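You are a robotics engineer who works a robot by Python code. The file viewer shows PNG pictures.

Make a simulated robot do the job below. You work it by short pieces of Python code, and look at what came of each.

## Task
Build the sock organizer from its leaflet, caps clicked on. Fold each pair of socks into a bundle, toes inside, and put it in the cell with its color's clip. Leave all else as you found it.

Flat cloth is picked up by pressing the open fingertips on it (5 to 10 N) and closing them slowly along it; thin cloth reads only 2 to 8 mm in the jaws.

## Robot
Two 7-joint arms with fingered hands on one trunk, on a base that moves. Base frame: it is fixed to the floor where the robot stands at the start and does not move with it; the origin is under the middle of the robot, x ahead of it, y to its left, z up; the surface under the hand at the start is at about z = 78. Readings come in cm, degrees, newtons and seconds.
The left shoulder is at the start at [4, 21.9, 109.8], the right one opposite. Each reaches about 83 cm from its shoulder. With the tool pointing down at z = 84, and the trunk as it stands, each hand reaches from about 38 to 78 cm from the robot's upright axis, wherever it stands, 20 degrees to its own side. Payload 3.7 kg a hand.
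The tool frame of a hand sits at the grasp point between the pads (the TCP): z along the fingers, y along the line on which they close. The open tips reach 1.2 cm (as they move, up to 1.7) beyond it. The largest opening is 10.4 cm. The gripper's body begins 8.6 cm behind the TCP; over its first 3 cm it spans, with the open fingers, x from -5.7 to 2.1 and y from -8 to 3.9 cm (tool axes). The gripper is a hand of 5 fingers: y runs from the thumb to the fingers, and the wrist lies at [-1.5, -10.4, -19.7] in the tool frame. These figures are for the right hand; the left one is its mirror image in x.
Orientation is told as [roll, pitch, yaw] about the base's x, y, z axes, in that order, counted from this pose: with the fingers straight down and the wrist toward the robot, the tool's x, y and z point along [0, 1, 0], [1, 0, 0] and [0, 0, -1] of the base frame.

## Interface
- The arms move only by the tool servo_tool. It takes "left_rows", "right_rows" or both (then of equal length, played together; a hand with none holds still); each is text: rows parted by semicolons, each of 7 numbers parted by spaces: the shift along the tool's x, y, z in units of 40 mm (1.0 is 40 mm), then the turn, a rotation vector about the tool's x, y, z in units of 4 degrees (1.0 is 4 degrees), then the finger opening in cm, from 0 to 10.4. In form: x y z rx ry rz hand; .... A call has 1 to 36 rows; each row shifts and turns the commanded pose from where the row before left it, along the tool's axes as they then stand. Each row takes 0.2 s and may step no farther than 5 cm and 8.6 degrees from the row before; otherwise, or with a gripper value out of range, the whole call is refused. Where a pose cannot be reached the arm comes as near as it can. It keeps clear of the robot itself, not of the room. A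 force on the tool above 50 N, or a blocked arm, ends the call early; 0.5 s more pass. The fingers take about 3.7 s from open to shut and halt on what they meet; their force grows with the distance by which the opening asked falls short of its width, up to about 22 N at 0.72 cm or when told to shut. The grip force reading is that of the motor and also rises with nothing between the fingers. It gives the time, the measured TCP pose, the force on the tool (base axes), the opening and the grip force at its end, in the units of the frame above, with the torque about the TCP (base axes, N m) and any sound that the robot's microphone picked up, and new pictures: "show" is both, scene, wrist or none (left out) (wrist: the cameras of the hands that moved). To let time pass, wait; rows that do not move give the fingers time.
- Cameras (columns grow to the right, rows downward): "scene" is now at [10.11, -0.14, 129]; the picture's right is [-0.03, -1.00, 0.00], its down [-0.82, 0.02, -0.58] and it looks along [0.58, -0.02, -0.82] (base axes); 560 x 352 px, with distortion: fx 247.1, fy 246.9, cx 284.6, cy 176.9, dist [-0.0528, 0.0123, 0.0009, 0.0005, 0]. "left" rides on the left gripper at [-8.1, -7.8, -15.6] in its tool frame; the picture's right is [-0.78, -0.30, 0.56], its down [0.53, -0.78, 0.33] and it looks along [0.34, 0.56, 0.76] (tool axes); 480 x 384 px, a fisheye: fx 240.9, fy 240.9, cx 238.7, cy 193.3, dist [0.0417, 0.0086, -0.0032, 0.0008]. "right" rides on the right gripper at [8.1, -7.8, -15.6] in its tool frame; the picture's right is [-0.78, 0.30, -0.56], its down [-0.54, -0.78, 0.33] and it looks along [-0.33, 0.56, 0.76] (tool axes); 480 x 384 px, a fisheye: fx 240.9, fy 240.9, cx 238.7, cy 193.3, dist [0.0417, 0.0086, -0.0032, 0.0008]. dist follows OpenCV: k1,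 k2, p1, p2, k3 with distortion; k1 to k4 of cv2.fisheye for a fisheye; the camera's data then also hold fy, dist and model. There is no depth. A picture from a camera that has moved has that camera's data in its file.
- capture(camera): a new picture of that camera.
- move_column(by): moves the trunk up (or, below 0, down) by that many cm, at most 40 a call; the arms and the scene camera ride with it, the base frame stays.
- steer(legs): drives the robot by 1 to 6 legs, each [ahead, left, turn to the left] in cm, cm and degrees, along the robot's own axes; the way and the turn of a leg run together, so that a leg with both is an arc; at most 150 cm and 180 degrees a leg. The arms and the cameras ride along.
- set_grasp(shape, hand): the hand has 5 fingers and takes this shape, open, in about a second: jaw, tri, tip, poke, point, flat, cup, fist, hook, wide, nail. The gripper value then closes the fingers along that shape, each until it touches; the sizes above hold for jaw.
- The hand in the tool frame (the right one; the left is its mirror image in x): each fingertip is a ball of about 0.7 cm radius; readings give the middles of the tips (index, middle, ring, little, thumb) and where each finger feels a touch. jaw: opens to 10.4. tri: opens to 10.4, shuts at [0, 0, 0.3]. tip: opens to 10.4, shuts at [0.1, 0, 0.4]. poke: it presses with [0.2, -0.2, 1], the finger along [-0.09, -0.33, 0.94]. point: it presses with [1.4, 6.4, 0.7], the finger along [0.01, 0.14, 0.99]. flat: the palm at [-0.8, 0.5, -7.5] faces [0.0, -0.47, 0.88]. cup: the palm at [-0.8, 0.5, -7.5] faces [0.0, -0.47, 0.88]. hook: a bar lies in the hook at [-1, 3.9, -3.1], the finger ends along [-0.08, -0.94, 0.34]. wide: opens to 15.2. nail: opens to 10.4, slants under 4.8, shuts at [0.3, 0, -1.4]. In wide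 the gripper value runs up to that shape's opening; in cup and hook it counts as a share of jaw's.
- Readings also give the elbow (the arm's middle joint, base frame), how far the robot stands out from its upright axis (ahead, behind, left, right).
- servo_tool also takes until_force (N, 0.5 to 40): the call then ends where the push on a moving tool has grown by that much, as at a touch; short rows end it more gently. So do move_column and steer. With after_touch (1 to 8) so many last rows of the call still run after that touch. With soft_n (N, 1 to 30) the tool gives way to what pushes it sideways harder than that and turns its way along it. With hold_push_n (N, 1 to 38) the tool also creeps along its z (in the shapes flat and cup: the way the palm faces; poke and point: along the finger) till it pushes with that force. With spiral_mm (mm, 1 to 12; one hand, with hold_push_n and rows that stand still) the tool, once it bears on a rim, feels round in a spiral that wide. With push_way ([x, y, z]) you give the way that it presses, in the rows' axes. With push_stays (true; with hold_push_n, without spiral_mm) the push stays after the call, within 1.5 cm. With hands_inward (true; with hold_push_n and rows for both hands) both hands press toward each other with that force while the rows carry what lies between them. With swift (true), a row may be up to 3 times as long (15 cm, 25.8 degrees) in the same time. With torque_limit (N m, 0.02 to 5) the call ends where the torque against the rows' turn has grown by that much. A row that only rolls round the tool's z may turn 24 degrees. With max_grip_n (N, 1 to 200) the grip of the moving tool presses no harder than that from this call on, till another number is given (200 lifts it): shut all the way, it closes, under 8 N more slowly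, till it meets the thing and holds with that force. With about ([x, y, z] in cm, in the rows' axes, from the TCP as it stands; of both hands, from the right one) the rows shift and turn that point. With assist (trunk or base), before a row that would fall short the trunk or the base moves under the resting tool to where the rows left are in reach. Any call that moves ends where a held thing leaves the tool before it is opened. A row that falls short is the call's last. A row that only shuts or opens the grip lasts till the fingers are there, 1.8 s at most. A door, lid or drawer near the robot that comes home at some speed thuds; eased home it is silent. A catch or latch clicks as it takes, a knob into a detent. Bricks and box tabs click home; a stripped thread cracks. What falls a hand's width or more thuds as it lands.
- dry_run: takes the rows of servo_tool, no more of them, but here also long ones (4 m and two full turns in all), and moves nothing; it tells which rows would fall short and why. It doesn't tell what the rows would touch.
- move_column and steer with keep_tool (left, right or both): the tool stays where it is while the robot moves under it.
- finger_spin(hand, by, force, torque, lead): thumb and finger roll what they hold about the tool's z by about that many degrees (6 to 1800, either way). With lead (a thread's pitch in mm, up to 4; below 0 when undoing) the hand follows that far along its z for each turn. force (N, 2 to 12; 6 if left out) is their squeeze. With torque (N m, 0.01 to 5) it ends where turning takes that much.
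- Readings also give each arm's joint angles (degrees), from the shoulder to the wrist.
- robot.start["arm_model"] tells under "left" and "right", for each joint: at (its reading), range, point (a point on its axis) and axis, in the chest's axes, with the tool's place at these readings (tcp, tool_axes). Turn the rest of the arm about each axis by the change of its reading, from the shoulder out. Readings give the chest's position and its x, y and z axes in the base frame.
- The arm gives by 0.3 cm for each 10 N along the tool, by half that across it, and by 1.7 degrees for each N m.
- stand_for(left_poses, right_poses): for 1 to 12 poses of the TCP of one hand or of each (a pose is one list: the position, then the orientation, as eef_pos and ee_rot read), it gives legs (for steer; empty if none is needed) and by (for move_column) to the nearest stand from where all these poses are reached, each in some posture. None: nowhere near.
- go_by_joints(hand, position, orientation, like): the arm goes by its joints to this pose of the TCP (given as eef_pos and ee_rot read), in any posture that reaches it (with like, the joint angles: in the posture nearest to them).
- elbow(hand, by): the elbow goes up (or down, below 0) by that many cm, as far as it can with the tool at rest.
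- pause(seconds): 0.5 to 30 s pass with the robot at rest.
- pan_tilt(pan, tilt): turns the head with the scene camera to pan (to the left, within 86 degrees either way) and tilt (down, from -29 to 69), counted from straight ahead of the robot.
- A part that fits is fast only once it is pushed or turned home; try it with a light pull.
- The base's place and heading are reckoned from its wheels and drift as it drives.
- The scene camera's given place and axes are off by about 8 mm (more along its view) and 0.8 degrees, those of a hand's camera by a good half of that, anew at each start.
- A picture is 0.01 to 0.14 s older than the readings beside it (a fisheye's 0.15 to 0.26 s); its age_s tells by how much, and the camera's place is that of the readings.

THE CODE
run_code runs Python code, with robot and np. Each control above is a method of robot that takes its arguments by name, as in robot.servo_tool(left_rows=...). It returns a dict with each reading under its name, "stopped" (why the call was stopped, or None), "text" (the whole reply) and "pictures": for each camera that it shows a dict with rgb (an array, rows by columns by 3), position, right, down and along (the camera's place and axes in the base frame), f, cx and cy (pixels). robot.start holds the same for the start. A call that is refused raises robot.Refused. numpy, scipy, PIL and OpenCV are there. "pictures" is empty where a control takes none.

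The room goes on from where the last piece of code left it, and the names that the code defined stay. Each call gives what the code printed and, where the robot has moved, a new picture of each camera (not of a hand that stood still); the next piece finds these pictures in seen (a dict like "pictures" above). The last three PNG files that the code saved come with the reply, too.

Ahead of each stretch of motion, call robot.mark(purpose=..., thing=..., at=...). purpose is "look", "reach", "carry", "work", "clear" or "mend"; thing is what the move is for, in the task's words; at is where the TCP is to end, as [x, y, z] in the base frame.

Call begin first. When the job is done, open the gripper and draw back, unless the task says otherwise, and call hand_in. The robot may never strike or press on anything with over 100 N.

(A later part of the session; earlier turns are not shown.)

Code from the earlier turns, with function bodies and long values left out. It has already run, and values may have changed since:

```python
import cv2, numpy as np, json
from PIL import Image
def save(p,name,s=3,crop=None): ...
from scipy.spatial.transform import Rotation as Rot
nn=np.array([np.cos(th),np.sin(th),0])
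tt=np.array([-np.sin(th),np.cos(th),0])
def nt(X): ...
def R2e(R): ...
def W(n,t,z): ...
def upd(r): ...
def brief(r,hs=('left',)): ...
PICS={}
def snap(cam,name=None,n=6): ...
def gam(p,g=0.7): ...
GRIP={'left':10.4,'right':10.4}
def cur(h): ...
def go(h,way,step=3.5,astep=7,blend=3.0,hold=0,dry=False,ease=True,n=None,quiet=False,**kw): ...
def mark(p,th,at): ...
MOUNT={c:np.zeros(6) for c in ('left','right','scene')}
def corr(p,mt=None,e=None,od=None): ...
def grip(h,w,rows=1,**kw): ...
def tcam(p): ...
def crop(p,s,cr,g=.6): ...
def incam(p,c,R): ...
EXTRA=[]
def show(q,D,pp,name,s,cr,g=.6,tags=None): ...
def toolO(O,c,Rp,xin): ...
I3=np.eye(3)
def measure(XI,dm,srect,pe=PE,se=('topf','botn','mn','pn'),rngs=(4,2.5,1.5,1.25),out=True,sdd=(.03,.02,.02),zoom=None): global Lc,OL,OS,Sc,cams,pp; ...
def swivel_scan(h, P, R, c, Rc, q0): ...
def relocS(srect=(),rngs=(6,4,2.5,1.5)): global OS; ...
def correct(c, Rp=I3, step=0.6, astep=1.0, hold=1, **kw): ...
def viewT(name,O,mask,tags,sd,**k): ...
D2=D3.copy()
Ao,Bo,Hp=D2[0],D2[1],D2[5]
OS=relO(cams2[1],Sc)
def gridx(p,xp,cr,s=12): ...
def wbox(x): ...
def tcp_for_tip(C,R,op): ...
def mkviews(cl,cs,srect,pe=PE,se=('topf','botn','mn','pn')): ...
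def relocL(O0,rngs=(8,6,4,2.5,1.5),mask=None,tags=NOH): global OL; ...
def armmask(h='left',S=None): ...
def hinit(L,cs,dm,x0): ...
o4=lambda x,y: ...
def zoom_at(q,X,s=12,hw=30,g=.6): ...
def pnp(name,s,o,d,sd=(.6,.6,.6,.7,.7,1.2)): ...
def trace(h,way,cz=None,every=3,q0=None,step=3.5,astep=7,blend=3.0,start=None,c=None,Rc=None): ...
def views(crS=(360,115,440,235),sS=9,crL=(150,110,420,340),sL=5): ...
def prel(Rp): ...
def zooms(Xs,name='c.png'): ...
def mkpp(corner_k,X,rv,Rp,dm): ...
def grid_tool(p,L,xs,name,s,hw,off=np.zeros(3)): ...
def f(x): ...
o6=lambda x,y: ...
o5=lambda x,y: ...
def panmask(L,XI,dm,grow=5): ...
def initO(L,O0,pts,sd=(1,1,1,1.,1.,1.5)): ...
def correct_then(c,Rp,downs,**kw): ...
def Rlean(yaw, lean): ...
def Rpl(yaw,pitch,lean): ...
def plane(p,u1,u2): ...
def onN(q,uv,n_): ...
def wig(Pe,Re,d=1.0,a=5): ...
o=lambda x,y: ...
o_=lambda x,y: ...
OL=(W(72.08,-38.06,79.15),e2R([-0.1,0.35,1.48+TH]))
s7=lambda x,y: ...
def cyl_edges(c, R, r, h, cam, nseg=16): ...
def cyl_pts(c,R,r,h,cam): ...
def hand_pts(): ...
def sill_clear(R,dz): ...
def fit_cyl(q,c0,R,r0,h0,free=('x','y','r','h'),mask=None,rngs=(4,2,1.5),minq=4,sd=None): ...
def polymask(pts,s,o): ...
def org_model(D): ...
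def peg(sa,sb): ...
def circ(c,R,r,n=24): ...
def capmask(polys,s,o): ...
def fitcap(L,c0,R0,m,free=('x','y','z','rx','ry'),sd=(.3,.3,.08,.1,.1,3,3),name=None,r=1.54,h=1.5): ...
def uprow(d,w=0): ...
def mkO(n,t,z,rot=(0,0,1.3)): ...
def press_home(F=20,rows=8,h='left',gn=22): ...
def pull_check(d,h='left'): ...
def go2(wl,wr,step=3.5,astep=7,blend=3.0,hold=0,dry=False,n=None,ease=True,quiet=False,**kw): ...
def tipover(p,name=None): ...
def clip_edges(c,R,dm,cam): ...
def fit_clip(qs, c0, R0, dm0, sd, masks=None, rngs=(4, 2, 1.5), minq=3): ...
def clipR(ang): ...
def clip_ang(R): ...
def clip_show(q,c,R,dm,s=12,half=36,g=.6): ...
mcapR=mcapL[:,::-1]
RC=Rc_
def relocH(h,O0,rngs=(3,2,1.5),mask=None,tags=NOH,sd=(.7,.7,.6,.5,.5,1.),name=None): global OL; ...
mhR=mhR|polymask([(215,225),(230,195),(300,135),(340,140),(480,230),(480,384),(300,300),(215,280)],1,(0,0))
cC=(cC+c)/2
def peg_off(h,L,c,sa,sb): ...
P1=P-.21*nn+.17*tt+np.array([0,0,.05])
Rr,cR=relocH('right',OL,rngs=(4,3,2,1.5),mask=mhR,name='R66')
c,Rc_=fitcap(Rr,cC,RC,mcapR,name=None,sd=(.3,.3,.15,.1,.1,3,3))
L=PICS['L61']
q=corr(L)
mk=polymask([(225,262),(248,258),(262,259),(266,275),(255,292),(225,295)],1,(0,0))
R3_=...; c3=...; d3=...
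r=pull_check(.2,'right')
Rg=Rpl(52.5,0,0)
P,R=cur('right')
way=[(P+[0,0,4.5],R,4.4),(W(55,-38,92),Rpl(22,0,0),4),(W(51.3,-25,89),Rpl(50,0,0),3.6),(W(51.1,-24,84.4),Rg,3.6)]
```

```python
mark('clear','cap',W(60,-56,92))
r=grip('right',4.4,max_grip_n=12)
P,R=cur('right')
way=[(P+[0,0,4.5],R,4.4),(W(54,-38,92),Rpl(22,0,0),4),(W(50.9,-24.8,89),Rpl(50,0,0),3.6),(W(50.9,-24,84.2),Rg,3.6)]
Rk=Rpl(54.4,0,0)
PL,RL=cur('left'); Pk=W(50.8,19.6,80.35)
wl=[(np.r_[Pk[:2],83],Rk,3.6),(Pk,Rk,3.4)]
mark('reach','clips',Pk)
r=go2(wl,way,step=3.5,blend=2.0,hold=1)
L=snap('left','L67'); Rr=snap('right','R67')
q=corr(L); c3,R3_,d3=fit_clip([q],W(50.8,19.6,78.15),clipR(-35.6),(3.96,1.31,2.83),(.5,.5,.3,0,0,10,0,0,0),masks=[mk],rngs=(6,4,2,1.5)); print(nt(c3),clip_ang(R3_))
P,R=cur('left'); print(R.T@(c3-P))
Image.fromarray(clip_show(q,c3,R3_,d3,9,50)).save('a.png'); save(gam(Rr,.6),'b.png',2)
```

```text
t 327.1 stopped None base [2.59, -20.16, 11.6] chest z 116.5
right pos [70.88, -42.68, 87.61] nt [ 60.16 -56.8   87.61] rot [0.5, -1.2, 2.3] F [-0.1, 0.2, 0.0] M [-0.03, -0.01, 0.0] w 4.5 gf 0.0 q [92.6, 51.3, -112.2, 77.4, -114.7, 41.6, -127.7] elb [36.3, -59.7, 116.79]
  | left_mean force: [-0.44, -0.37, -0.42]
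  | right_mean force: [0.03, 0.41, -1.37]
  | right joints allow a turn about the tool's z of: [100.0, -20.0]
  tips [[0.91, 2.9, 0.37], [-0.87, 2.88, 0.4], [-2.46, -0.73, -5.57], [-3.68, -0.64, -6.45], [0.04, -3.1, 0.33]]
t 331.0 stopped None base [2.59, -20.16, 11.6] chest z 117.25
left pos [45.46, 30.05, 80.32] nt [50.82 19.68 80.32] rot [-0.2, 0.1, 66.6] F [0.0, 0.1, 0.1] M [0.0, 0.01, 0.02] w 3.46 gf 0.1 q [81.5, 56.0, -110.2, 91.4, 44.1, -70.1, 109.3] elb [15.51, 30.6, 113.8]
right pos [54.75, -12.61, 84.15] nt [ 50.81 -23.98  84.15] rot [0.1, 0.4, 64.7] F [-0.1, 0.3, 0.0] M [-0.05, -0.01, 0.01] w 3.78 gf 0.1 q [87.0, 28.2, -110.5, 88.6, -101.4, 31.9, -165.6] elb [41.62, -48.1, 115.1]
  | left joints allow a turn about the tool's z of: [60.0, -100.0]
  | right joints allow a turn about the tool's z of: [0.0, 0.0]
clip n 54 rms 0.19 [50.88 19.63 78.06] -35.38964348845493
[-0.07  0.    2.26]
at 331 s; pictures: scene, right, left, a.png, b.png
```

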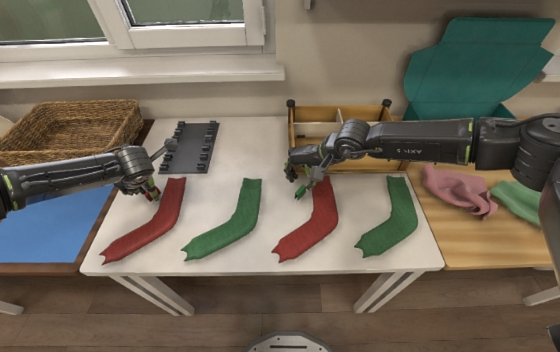

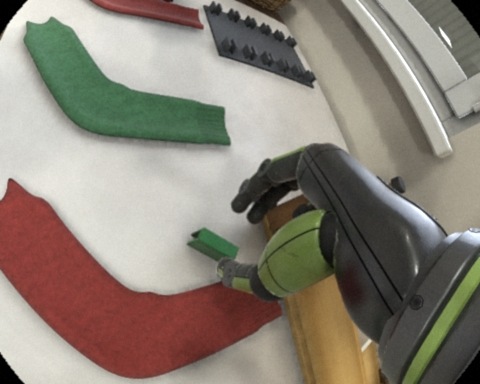

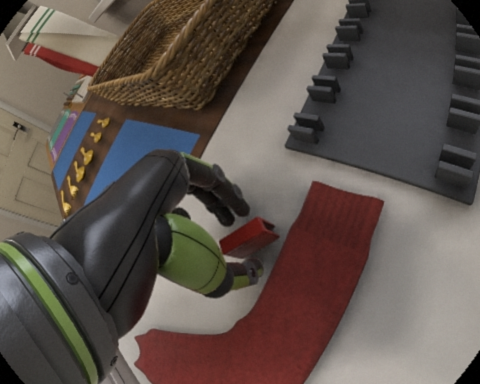

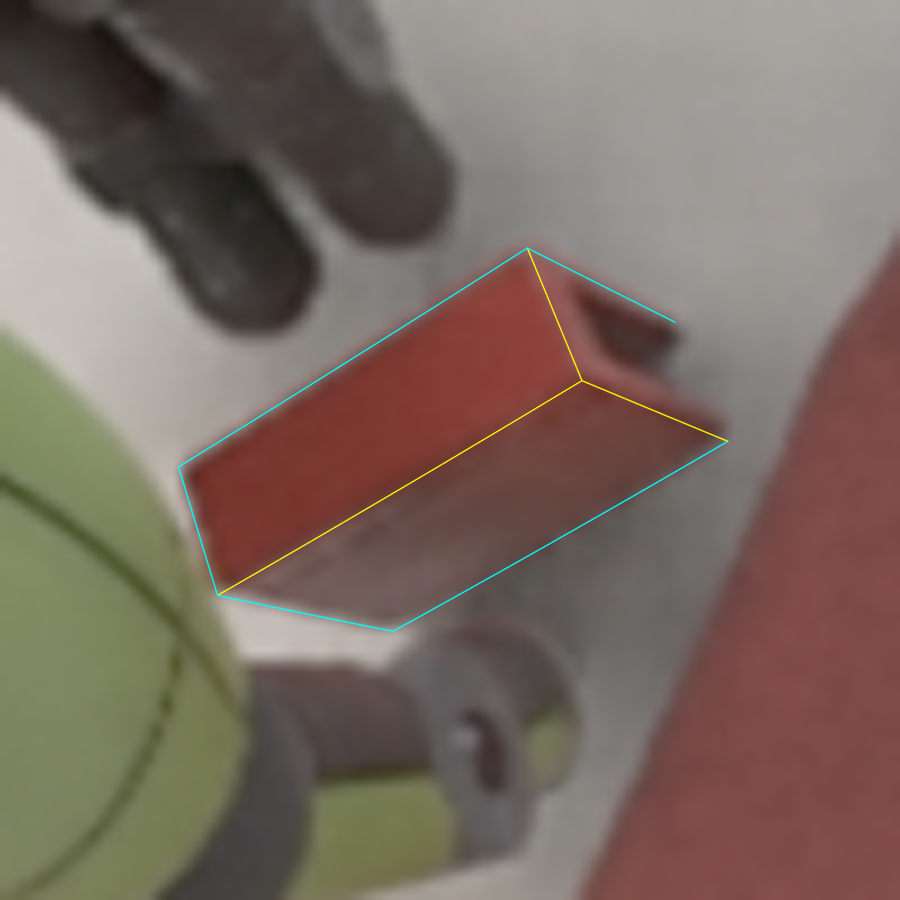

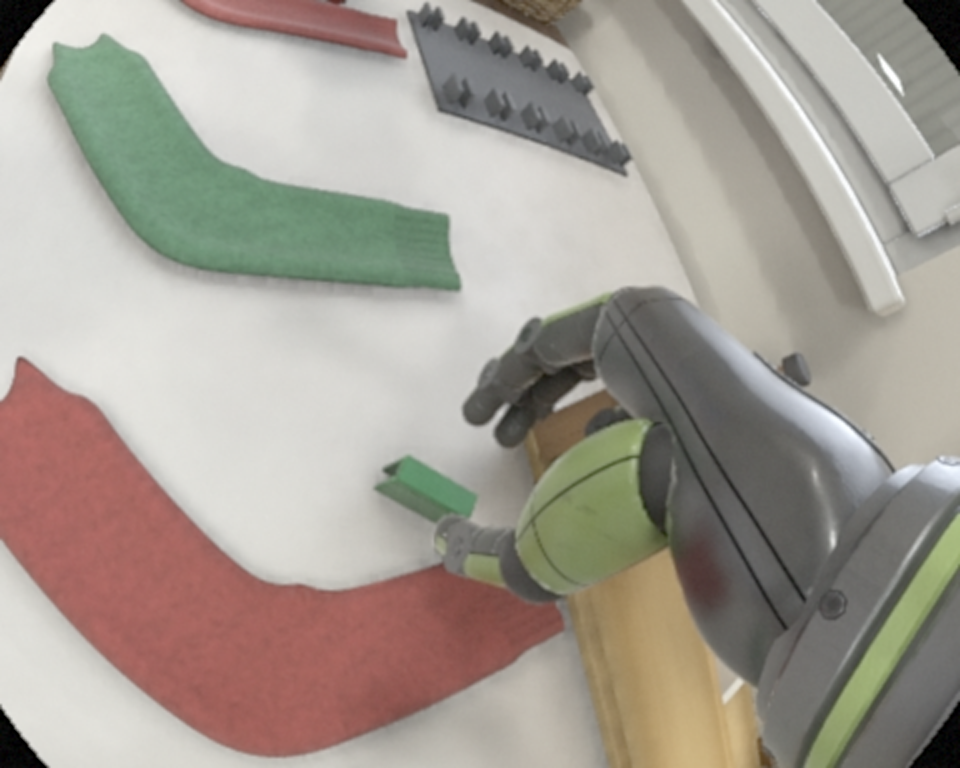

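```python
q=corr(Rr); mkR=polymask([(214,262),(222,256),(240,258),(260,262),(260,295),(214,295)],1,(0,0))
for z in (77.6,78.0):
    c3,R3_,d3=fit_clip([q],W(50.9,-24,z),clipR(-37.3),(3.96,1.31,2.83),(.5,.5,0,0,0,10,.3,.2,.3),masks=[mkR],rngs=(6,4,2,1.5)); print(nt(c3),clip_ang(R3_),d3)
Image.fromarray(clip_show(q,c3,R3_,d3,9,50)).save('a.png')
```

```text
clip n 38 rms 0.09 [ 51.29 -24.05  77.6 ] -37.92788936193899 [3.92 1.27 2.84]
clip n 39 rms 0.09 [ 51.09 -24.07  78.  ] -37.91512711830771 [3.85 1.25 2.78]
at 331 s; pictures: a.png
```

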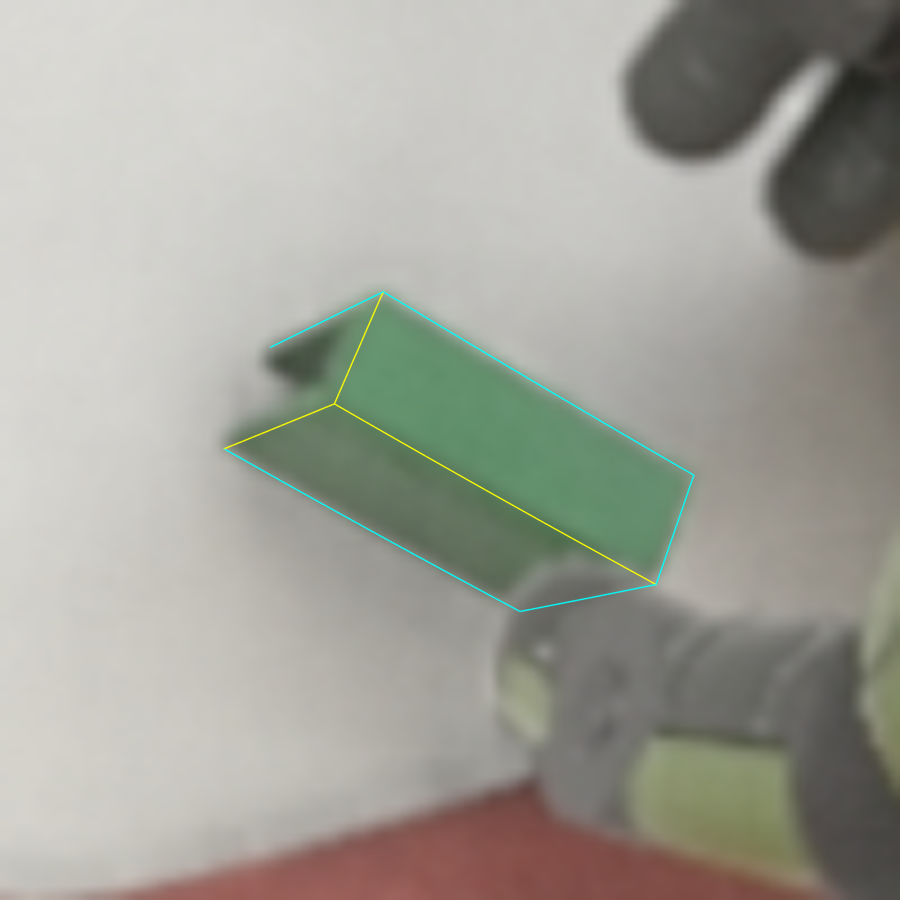

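```python
MOUNT['right']=MOUNT['right']-np.array([0,0.05,.45,0,0,0])
q=corr(Rr); c3,R3_,d3=fit_clip([q],W(51.2,-24,77.75),clipR(-37.9),(3.96,1.31,2.83),(.5,.5,.3,0,0,10,0,0,0),masks=[mkR],rngs=(6,4,2,1.5)); print(nt(c3),clip_ang(R3_),d3)
Rg=Rpl(52.1,0,0); Pg=np.r_[c3[:2],79.95]
mark('reach','green clip',Pg)
r=go('right',[(np.r_[Pg[:2],82.6],Rg,3.6),(Pg,Rg,3.4)],step=.8,blend=.5,until_force=2.5,hold=1)
if not r['stopped']:
    r=upd(robot.servo_tool(left_rows='0 0 0 0 0 0 0;0 0 0 0 0 0 0',right_rows='0 0 0 0 0 0 0;0 0 0 0 0 0 0',max_grip_n=12)); GRIP['left']=GRIP['right']=0; brief(r,('left','right'))
L=snap('left','L68'); Rr=snap('right','R68')
Image.fromarray(np.hstack([crop(L,7,(200,185,300,295),.6),crop(Rr,7,(180,185,280,295),.6)])).save('a.png')
```

```text
clip n 37 rms 0.10 [ 51.16 -24.1   77.74] -37.96207777500899 [3.96 1.31 2.83]
t 333.6 stopped None base [2.59, -20.16, 11.6] chest z 117.25
right pos [55.05, -12.68, 79.94] nt [ 51.09 -24.12  79.94] rot [-0.2, 0.2, 64.8] F [0.1, 0.2, 0.1] M [-0.04, 0.02, 0.02] w 3.53 gf 0.0 q [82.1, 26.4, -111.5, 84.1, -104.3, 28.1, -166.4] elb [41.5, -47.3, 112.6]
  | right joints allow a turn about the tool's z of: [0.0, 0.0]
t 335.8 stopped None base [2.59, -20.16, 11.6] chest z 117.25
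left pos [45.46, 30.05, 80.33] nt [50.82 19.68 80.33] rot [-0.2, 0.1, 66.6] F [-0.2, 0.2, 0.2] M [-0.01, -0.01, 0.0] w 0.9 gf 12.0 q [81.5, 56.0, -110.2, 91.4, 44.1, -70.2, 109.3] elb [15.51, 30.6, 113.8]
right pos [55.1, -12.7, 79.99] nt [ 51.13 -24.15  79.99] rot [-0.2, 0.1, 64.7] F [0.1, 0.3, 0.3] M [-0.01, 0.01, 0.01] w 0.76 gf 11.8 q [82.2, 26.5, -111.5, 84.0, -104.1, 28.1, -166.6] elb [41.5, -47.3, 112.6]
  | left_mean force: [-0.04, 0.16, 0.2]
  | left_touch: [[-0.93, 0.85, 0.34], [0.87, 0.67, 0.35], -, -, [-0.07, -0.68, 0.31]]
  | right_mean force: [0.06, 0.19, 0.26]
  | right_touch: [[0.8, 0.37, 0.35], [-0.87, 0.4, 0.32], -, -, [0.01, -0.9, 0.24]]
  | left joints allow a turn about the tool's z of: [60.0, -100.0]
  | right joints allow a turn about the tool's z of: [0.0, 0.0]
at 336 s; pictures: scene, right, left, a.png
```

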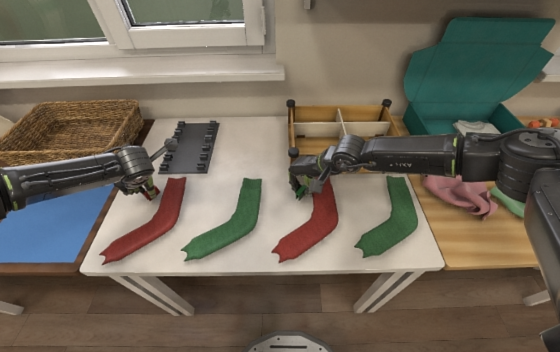

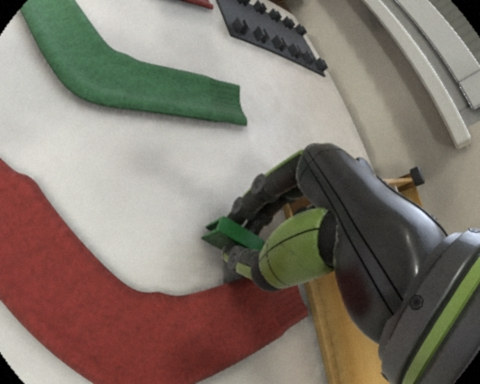

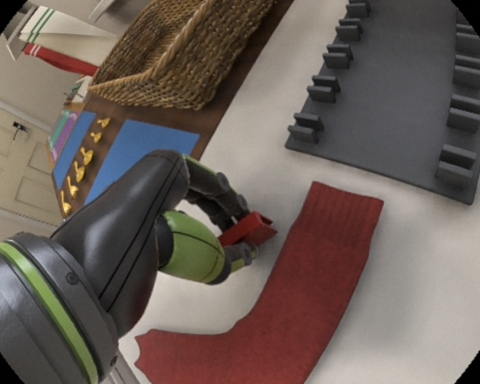

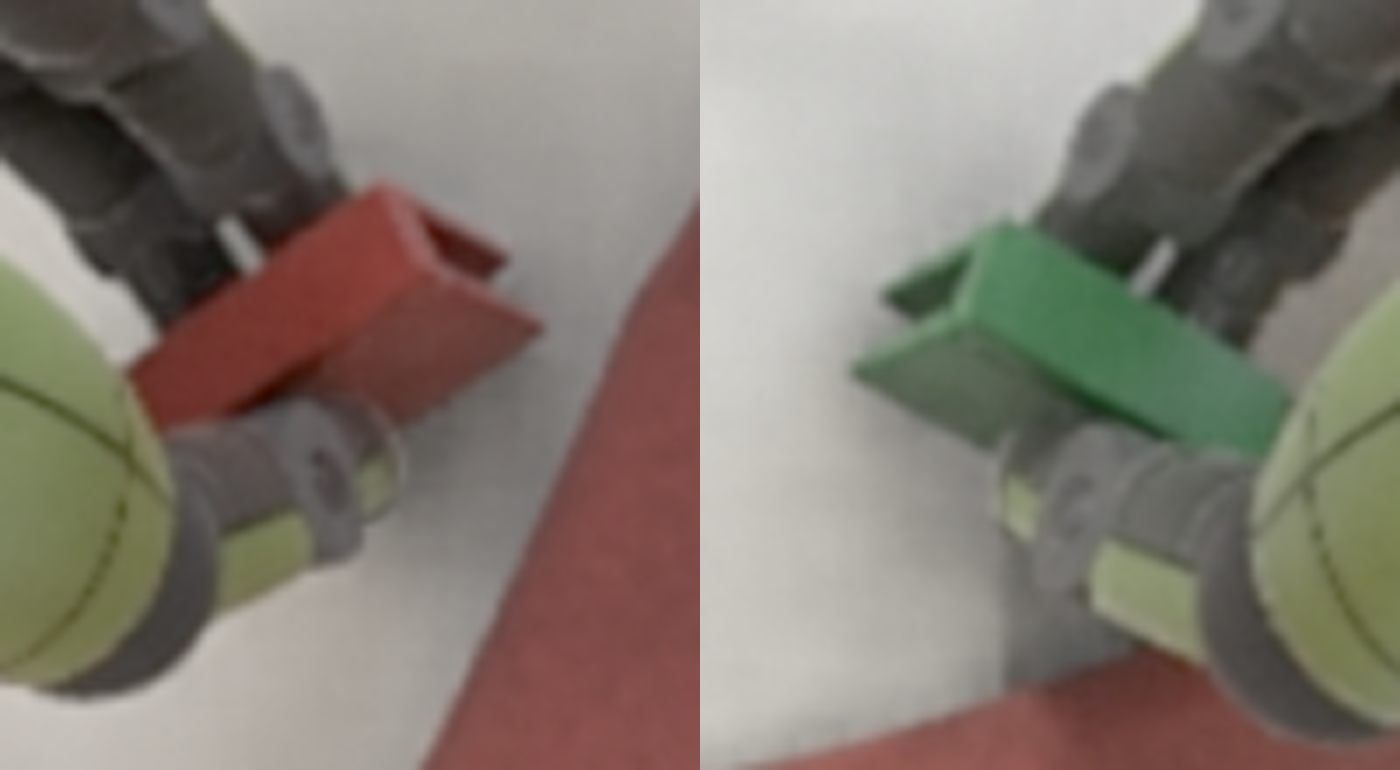

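```python
DC=(3.96,1.31,2.83)
mclL=polymask([(200,185),(248,205),(250,213),(218,238),(222,246),(240,242),(252,240),(260,250),(258,265),(200,295)],1,(0,0))
mclR=polymask([(280,185),(230,205),(225,215),(263,240),(258,249),(236,244),(222,246),(219,260),(230,275),(280,295)],1,(0,0))
mclL=polymask([(200,230),(218,236),(224,245),(240,241),(252,240),(260,250),(258,265),(200,295)],1,(0,0))
mclR=polymask([(280,235),(264,240),(258,249),(236,244),(222,245),(219,260),(230,275),(280,295)],1,(0,0))
def fitclipT(L,c0,R0,m,sd=(.3,.3,.15,3,3,3,0,0,0),rngs=(4,2,1.5)):
    q=tcam(L); c,R,_=fit_clip([q],c0,R0,DC,sd,masks=[m],rngs=rngs); print(c.round(2),np.degrees(Rot.from_matrix(R).as_rotvec()).round(1))
    return c,R,clip_show(q,c,R,DC,9,40)
kL,KL,i1=fitclipT(L,np.array([-.07,.05,2.26]),I3,mclL); kR,KR,i2=fitclipT(Rr,np.array([0,-.2,2.25]),I3,mclR)
Image.fromarray(np.hstack([i1,i2])).save('a.png')
PL,RL=cur('left'); PR,RR=cur('right')
tg=OS[0]+OS[1]@np.array([-8.5,-Bo,-7.08]); print(nt(tg))
RP=Rpl(.9,0,0)
wr=[(PR+[0,0,8]-.5*nn,RR,0),(W(54,-36,91.5),Rpl(25,0,0),0),(W(60.4,-48.0,90.3),RP,0)]
wl=[(PL+[0,0,7],RL,0),(W(54,2,92),Rpl(15,0,0),0)]
rr=go2(wl,wr,dry=True)
if 'every row is in reach' in rr['text']:
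    mark('carry','green clip',wr[-1][0])
    r=go2(wl,wr,step=3.0,astep=6,hold=2)
    Rr=snap('right','R69'); save(gam(Rr,.6),'b.png',2)
```

```text
clip n 34 rms 0.20 [-0.06  0.32  2.22] [ 3.7  0.2 -4.4]
clip n 34 rms 0.23 [-0.13 -0.14  2.22] [ 2.6 -1.  -0.2]
[ 60.75 -48.1   85.55]
13 every row is in reach
left fingertips at the last pose, as now bent (base frame): [[53.9, 13.2, 91.6], [53.0, 14.7, 91.6], [50.6, 15.1, 98.2], [50.1, 16.2, 98.7], [51.4, 12.8, 91.7]]
right fingertips at the last pose, as now bent (base frame): [[69.8, -33.1, 89.7], [70.2, -34.8, 89.7], [69.1, -36.7, 96.2], [69.3, -37.8, 96.8], [67.7, -34.4, 89.8]]
t 339.9 stopped None base [2.59, -20.16, 11.6] chest z 117.26
left pos [52.4, 13.36, 91.97] nt [54.04  1.89 91.97] rot [0.1, 0.3, 27.5] F [-0.2, 0.3, -0.2] M [-0.01, -0.02, -0.01] w 0.86 gf 11.8 q [94.4, 46.7, -105.9, 102.4, 52.6, -68.4, 82.8] elb [20.21, 28.01, 118.51]
right pos [69.21, -34.1, 90.1] nt [ 60.36 -48.06  90.1 ] rot [0.3, -0.1, 13.1] F [-0.1, 0.3, -0.2] M [-0.05, -0.02, -0.01] w 0.76 gf 11.6 q [94.2, 45.3, -110.7, 81.2, -112.2, 43.9, -131.6] elb [38.09, -56.93, 118.41]
  | left_mean force: [-0.25, 0.15, -0.1]
  | left_touch: [[-0.97, 0.76, 0.35], [0.8, 0.68, 0.37], -, -, [-0.01, -0.61, 0.31]]
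  | right_mean force: [-0.2, 0.19, -0.04]
  | right_touch: [[0.8, 0.39, 0.42], [-0.92, 0.39, 0.4], -, -, [0.08, -0.98, 0.3]]
  | left joints allow a turn about the tool's z of: [150.0, -130.0]
  | right joints allow a turn about the tool's z of: [110.0, -20.0]
at 340 s; pictures: scene, right, left, a.png, b.png
```

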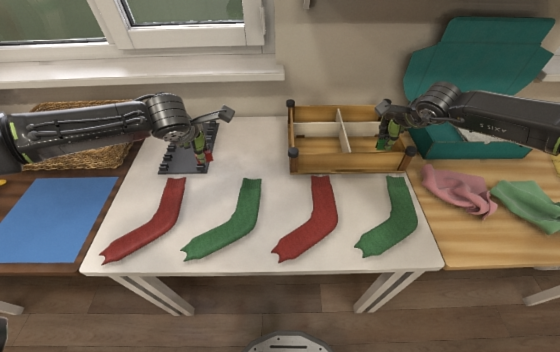

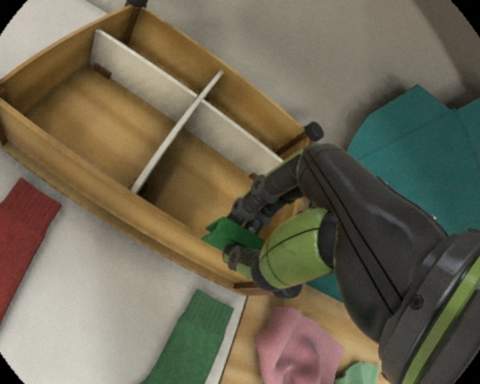

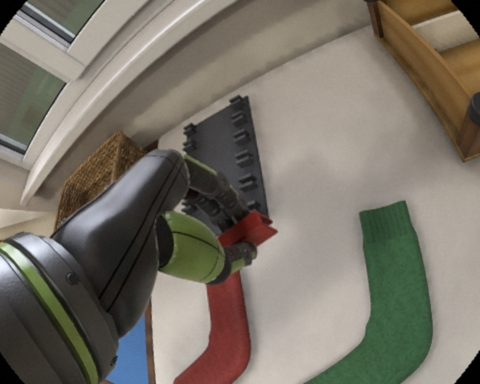

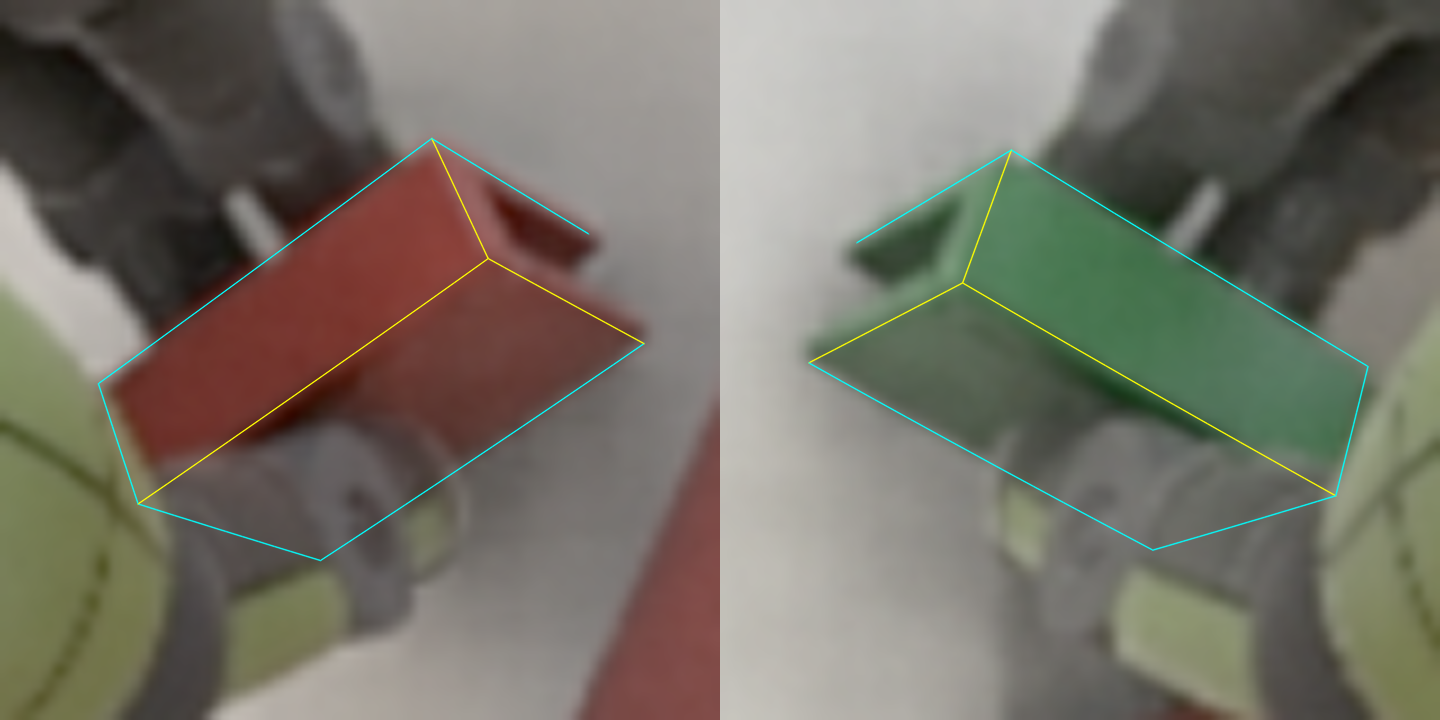

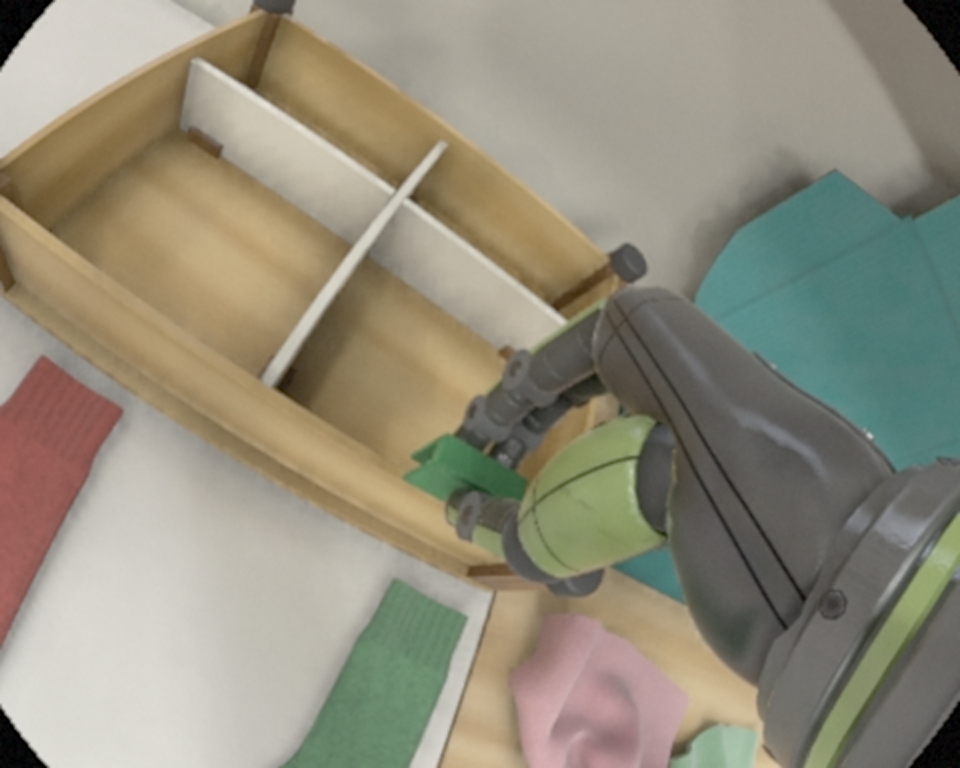

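```python
mhR2=mhR|polymask([(198,240),(222,213),(240,220),(230,265),(215,255)],1,(0,0))
O0=mkO(72.75,-39.5,78.85,(0,0,.7))
Rr,cR=relocH('right',O0,rngs=(4,3,2,1.5),mask=mhR2,name='R69')
qq=incam(corr(Rr),*OL); im=show(qq,D2,None,'b.png',4,(60,100,330,310))
kR,KR,i2=fitclipT(Rr,kR,KR,mclR,sd=(.3,.3,.05,3,3,3,0,0,0)); Image.fromarray(i2).save('a.png')
def clip_rel(h,k,K):
    P,R=cur(h); c=OL[1].T@(P+R@k-OL[0]); Rr_=OL[1].T@R@K
    print('clip in org: a %.2f  b+Bo %.2f  above wall %.2f'%(c[0],c[1]+Bo,-7.08-c[2]),'rot',np.degrees(Rot.from_matrix(Rr_).as_rotvec()).round(1),'wall top z',(OL[0]+OL[1]@[c[0],-Bo,-7.08])[2].round(2)); return c,Rr_
clip_rel('right',kR,KR); print(EXTRA)
```

```text
v0o n234 rms0.27
view shifts [[0.12, -0.02, 0.02, 0.12, -0.34, 0.11]]
org [ 72.73 -39.38  78.83] [-0.34  0.12  0.59]
clip n 32 rms 0.14 [-0.15 -0.2   2.22] [ 3.3 -1.7 -0.5]
clip in org: a -8.74  b+Bo -0.30  above wall 1.90 rot [ 3.1 -1.1 -0.7] wall top z 85.99
[array([[-16.7 ,  12.12,  -7.06],
       [ 16.7 ,  12.62,   0.  ]]), array([[-16.7 , -12.62,  -7.06],
       [ 16.7 , -12.12,   0.  ]]), array([[-17.45, -11.82,  -7.06],
       [-16.95,  11.82,   0.  ]]), array([[ 16.95, -11.82,  -7.06],
       [ 17.45,  11.82,   0.  ]]), array([[-16.8 ,   3.4 ,  -5.95],
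       [ 16.8 ,   3.93,   0.  ]]), array([[ -0.27, -11.95,  -5.97],
       [  0.27,  11.95,   0.  ]])]
at 340 s; pictures: b.png, a.png
```

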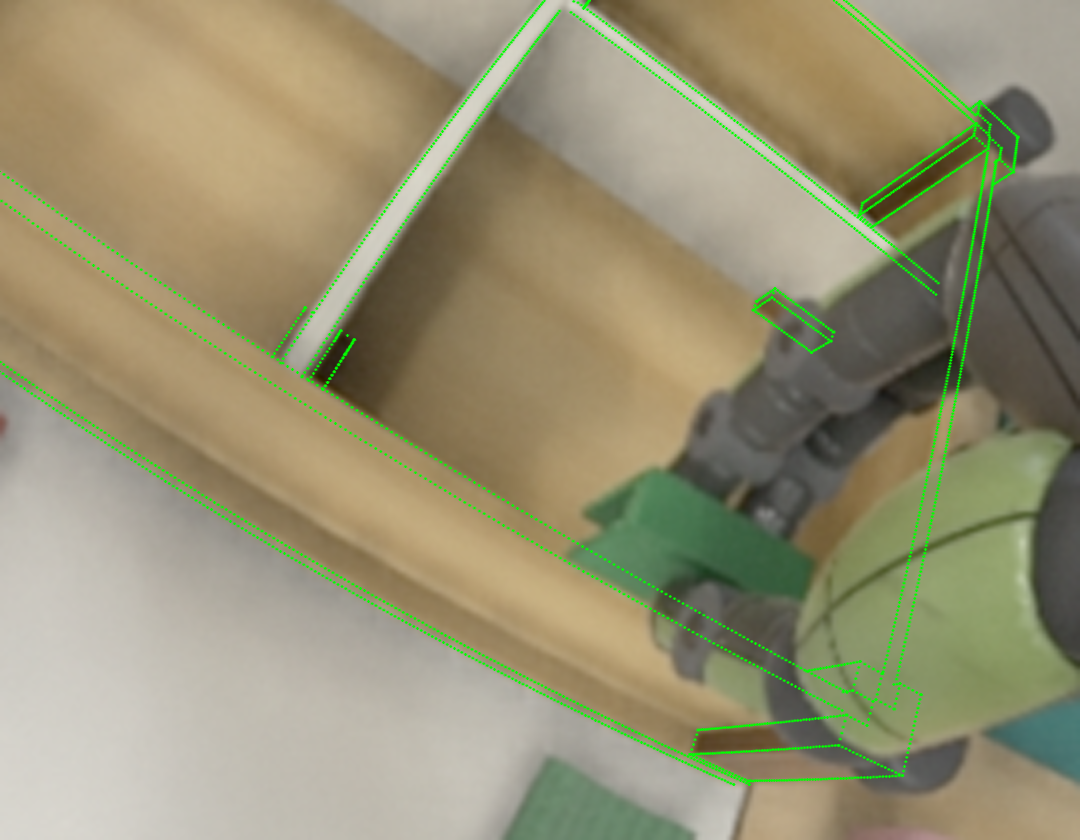

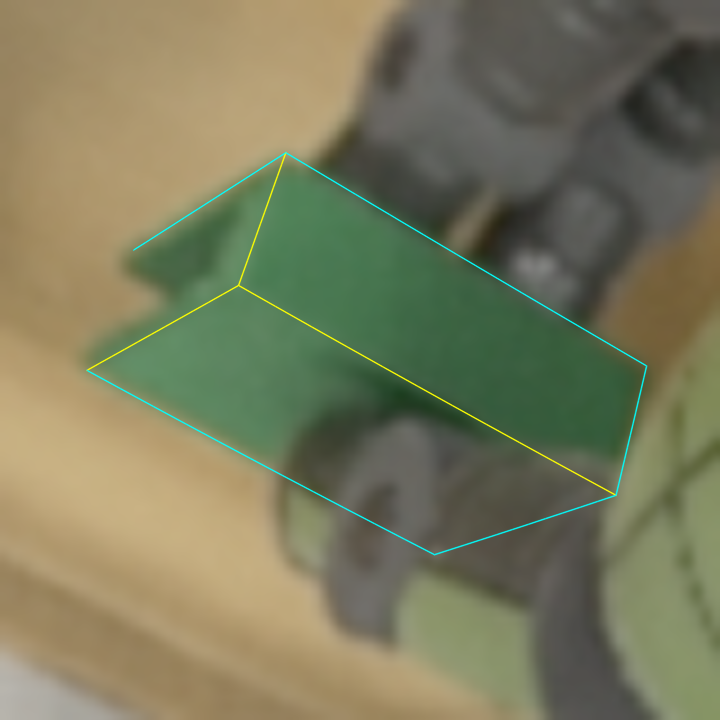

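```python
def clip_pose(h,k,K,a,db,above,rot=(0,0,0)):
    Rw=OL[1]@Rot.from_rotvec(np.radians(rot)).as_matrix()@K.T
    X=OL[0]+OL[1]@np.array([a,-Bo+db,-7.08-above]); return X-Rw@k,Rw
P1,R1=clip_pose('right',kR,KR,-8.5,-.07,.9,(.5,-.5,0)); P2,_=clip_pose('right',kR,KR,-8.5,-.07,-3.0,(.5,-.5,0))
print(nt(P1),nt(P2),R2e(R1))
mark('work','green clip',P2+[0,0,.5])
r=go('right',[(P1,R1,0),(P2,R1,0)],step=.5,astep=1.5,blend=.3,until_force=3,hold=1)
Rr,cR=relocH('right',OL,rngs=(4,3,2,1.5),mask=mhR2,name='R70')
kR2,KR2,i2=fitclipT(Rr,kR,KR,mclR,sd=(.3,.3,.1,3,3,3,0,0,0)); clip_rel('right',kR2,KR2)
save(gam(Rr,.6),'a.png',9,(165,190,275,290))
```

```text
[ 60.49 -47.85  89.11] [ 60.48 -47.87  85.21] [ 0.88 -2.71 12.39]
t 341.7 stopped stopped in row 7 (right hand): the force on the tool changed by as much as was asked; the commanded pose now lies on the row's line, as far along as the tool got base [2.59, -20.16, 11.6] chest z 117.26
right pos [69.23, -33.8, 88.17] nt [ 60.44 -47.77  88.17] rot [0.8, -2.6, 12.4] F [-0.2, 0.3, 1.7] M [-0.05, -0.01, -0.01] w 0.72 gf 12.3 q [91.4, 45.6, -110.8, 82.3, -119.3, 40.9, -125.1] elb [38.11, -57.1, 117.22]
  | left_touch: [[-0.94, 0.77, 0.32], [0.76, 0.71, 0.44], -, -, [0.06, -0.59, 0.34]]
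  | right_touch: [[0.77, 0.27, 0.38], [-0.93, 0.36, 0.46], -, -, [-0.01, -0.97, 0.32]]
  | right joints allow a turn about the tool's z of: [110.0, -20.0]
  | stopped in row 7 (right hand): the force on the tool changed by as much as was asked; the commanded pose now lies on the row's line, as far along as the tool got
v0o n219 rms0.30
view shifts [[-0.05, -0.01, 0.0, 0.06, -0.02, 0.02]]
org [ 72.72 -39.43  78.82] [-0.36  0.18  0.57]
clip n 33 rms 0.14 [-0.1  -0.21  2.22] [ 2.6 -0.6 -1. ]
clip in org: a -8.33  b+Bo -0.12  above wall -0.06 rot [-0.2  0.6 -0.5] wall top z 86.0
at 342 s; pictures: scene, right, a.png
```

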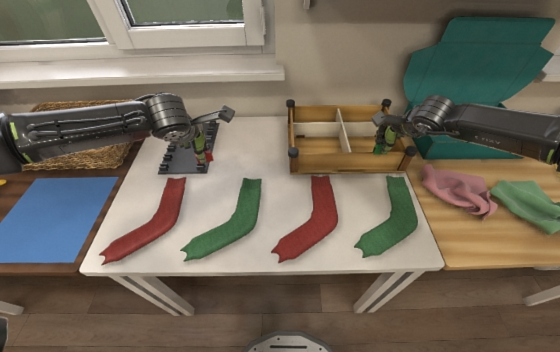

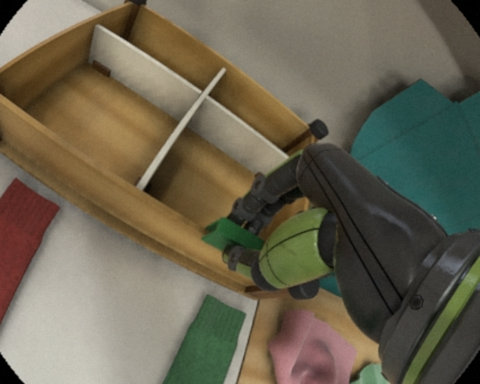

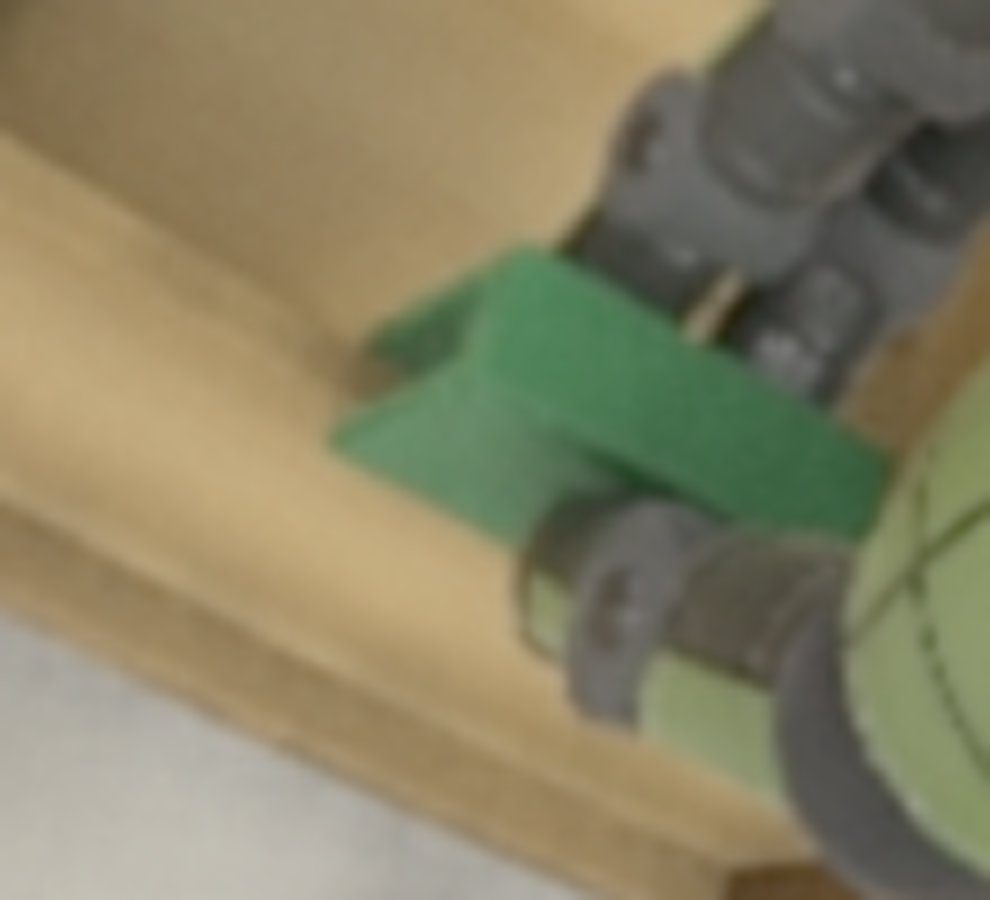

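```python
P,R=cur('right')
P1=P+.19*OL[1][:,1]+np.array([0,0,.1])
mark('work','green clip',P1-[0,0,2.6])
r=go('right',[(P1,R,0),(P1-[0,0,.5],R,0),(P1-[0,0,3.3],R,0)],step=.3,blend=.05,until_force=3.5,hold=1,ease=False)
Rr,cR=relocH('right',OL,rngs=(4,3,2,1.5),mask=mhR2,name='R71')
kR2,KR2,i2=fitclipT(Rr,kR,KR,mclR,sd=(.3,.3,.1,3,3,3,0,0,0)); clip_rel('right',kR2,KR2)
save(gam(Rr,.6),'a.png',9,(165,190,275,290))
```

```text
t 344.6 stopped stopped in row 12 (right hand): the force on the tool changed by as much as was asked; the commanded pose now lies on the row's line, as far along as the tool got base [2.58, -20.16, 11.6] chest z 117.26
right pos [69.49, -33.77, 85.77] nt [ 60.7  -47.8   85.77] rot [0.8, -2.6, 12.4] F [-0.2, 0.3, 1.4] M [-0.06, 0.03, -0.02] w 0.72 gf 12.1 q [88.4, 44.3, -110.8, 79.7, -121.3, 38.6, -124.0] elb [38.39, -56.39, 115.91]
  | left_touch: [[-0.93, 0.81, 0.3], [0.84, 0.62, 0.38], -, -, [-0.02, -0.65, 0.23]]
  | right_touch: [[0.83, 0.31, 0.36], [-0.87, 0.46, 0.42], -, -, [0.02, -0.97, 0.26]]
  | right joints allow a turn about the tool's z of: [100.0, -10.0]
  | stopped in row 12 (right hand): the force on the tool changed by as much as was asked; the commanded pose now lies on the row's line, as far along as the tool got
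v0o n179 rms0.32
view shifts [[-0.0, -0.07, -0.09, 0.06, -0.04, -0.05]]
org [ 72.65 -39.44  78.91] [-0.4   0.24  0.62]
clip n 31 rms 0.13 [-0.33 -0.28  2.21] [ 4.4 -5.6  2.7]
clip in org: a -8.56  b+Bo 0.14  above wall -2.56 rot [ 1.6 -4.3  3.3] wall top z 86.1
at 345 s; pictures: scene, right, a.png
```

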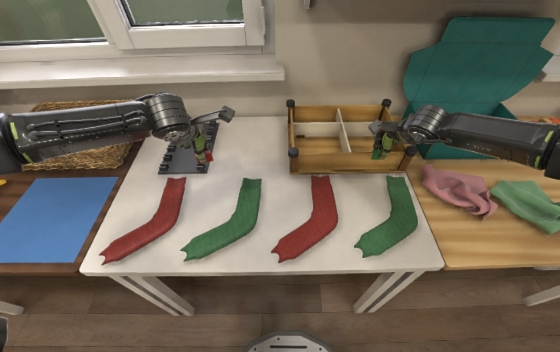

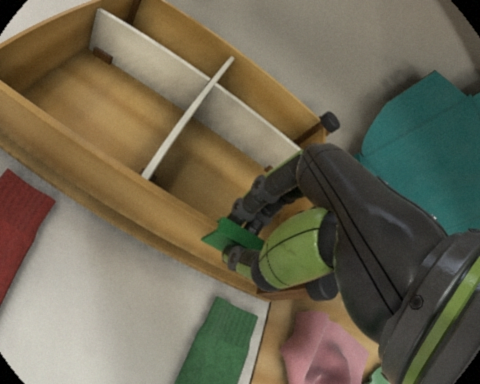

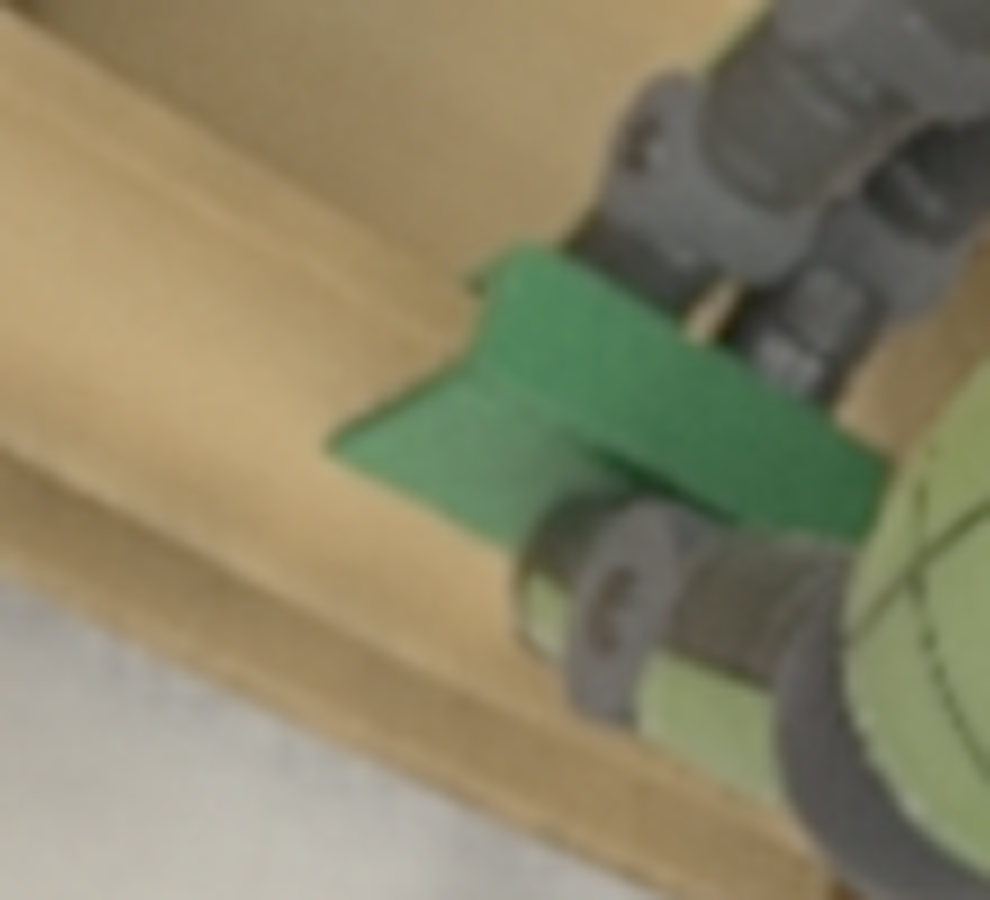

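```python
P,R=cur('right'); mark('work','green clip',P-[0,0,.2])
r=press_home(F=16,rows=6,h='right',gn=20)
Rr=snap('right','R72'); save(gam(Rr,.6),'a.png',9,(165,190,275,290))
```

```text
t 346.0 stopped None base [2.58, -20.17, 11.6] chest z 117.27
right pos [69.52, -33.75, 85.63] nt [ 60.73 -47.79  85.63] rot [0.9, -3.0, 12.3] F [-2.8, -2.4, 17.0] M [-0.12, 0.13, -0.03] w 0.68 gf 19.9 q [87.8, 43.9, -110.6, 78.9, -121.7, 38.0, -123.8] elb [38.51, -56.3, 115.72]
  | left_mean force: [0.07, -0.13, -0.14]
  | left_touch: [[-0.9, 0.79, 0.34], [0.94, 0.73, 0.38], -, -, [0.02, -0.62, 0.3]]
  | right_mean force: [-1.92, -0.89, 12.16]
  | right_touch: [[0.76, 0.3, 0.3], [-0.84, 0.34, 0.35], -, -, [0.02, -0.98, 0.31]]
  | right joints allow a turn about the tool's z of: [100.0, -10.0]
at 346 s; pictures: scene, a.png
```

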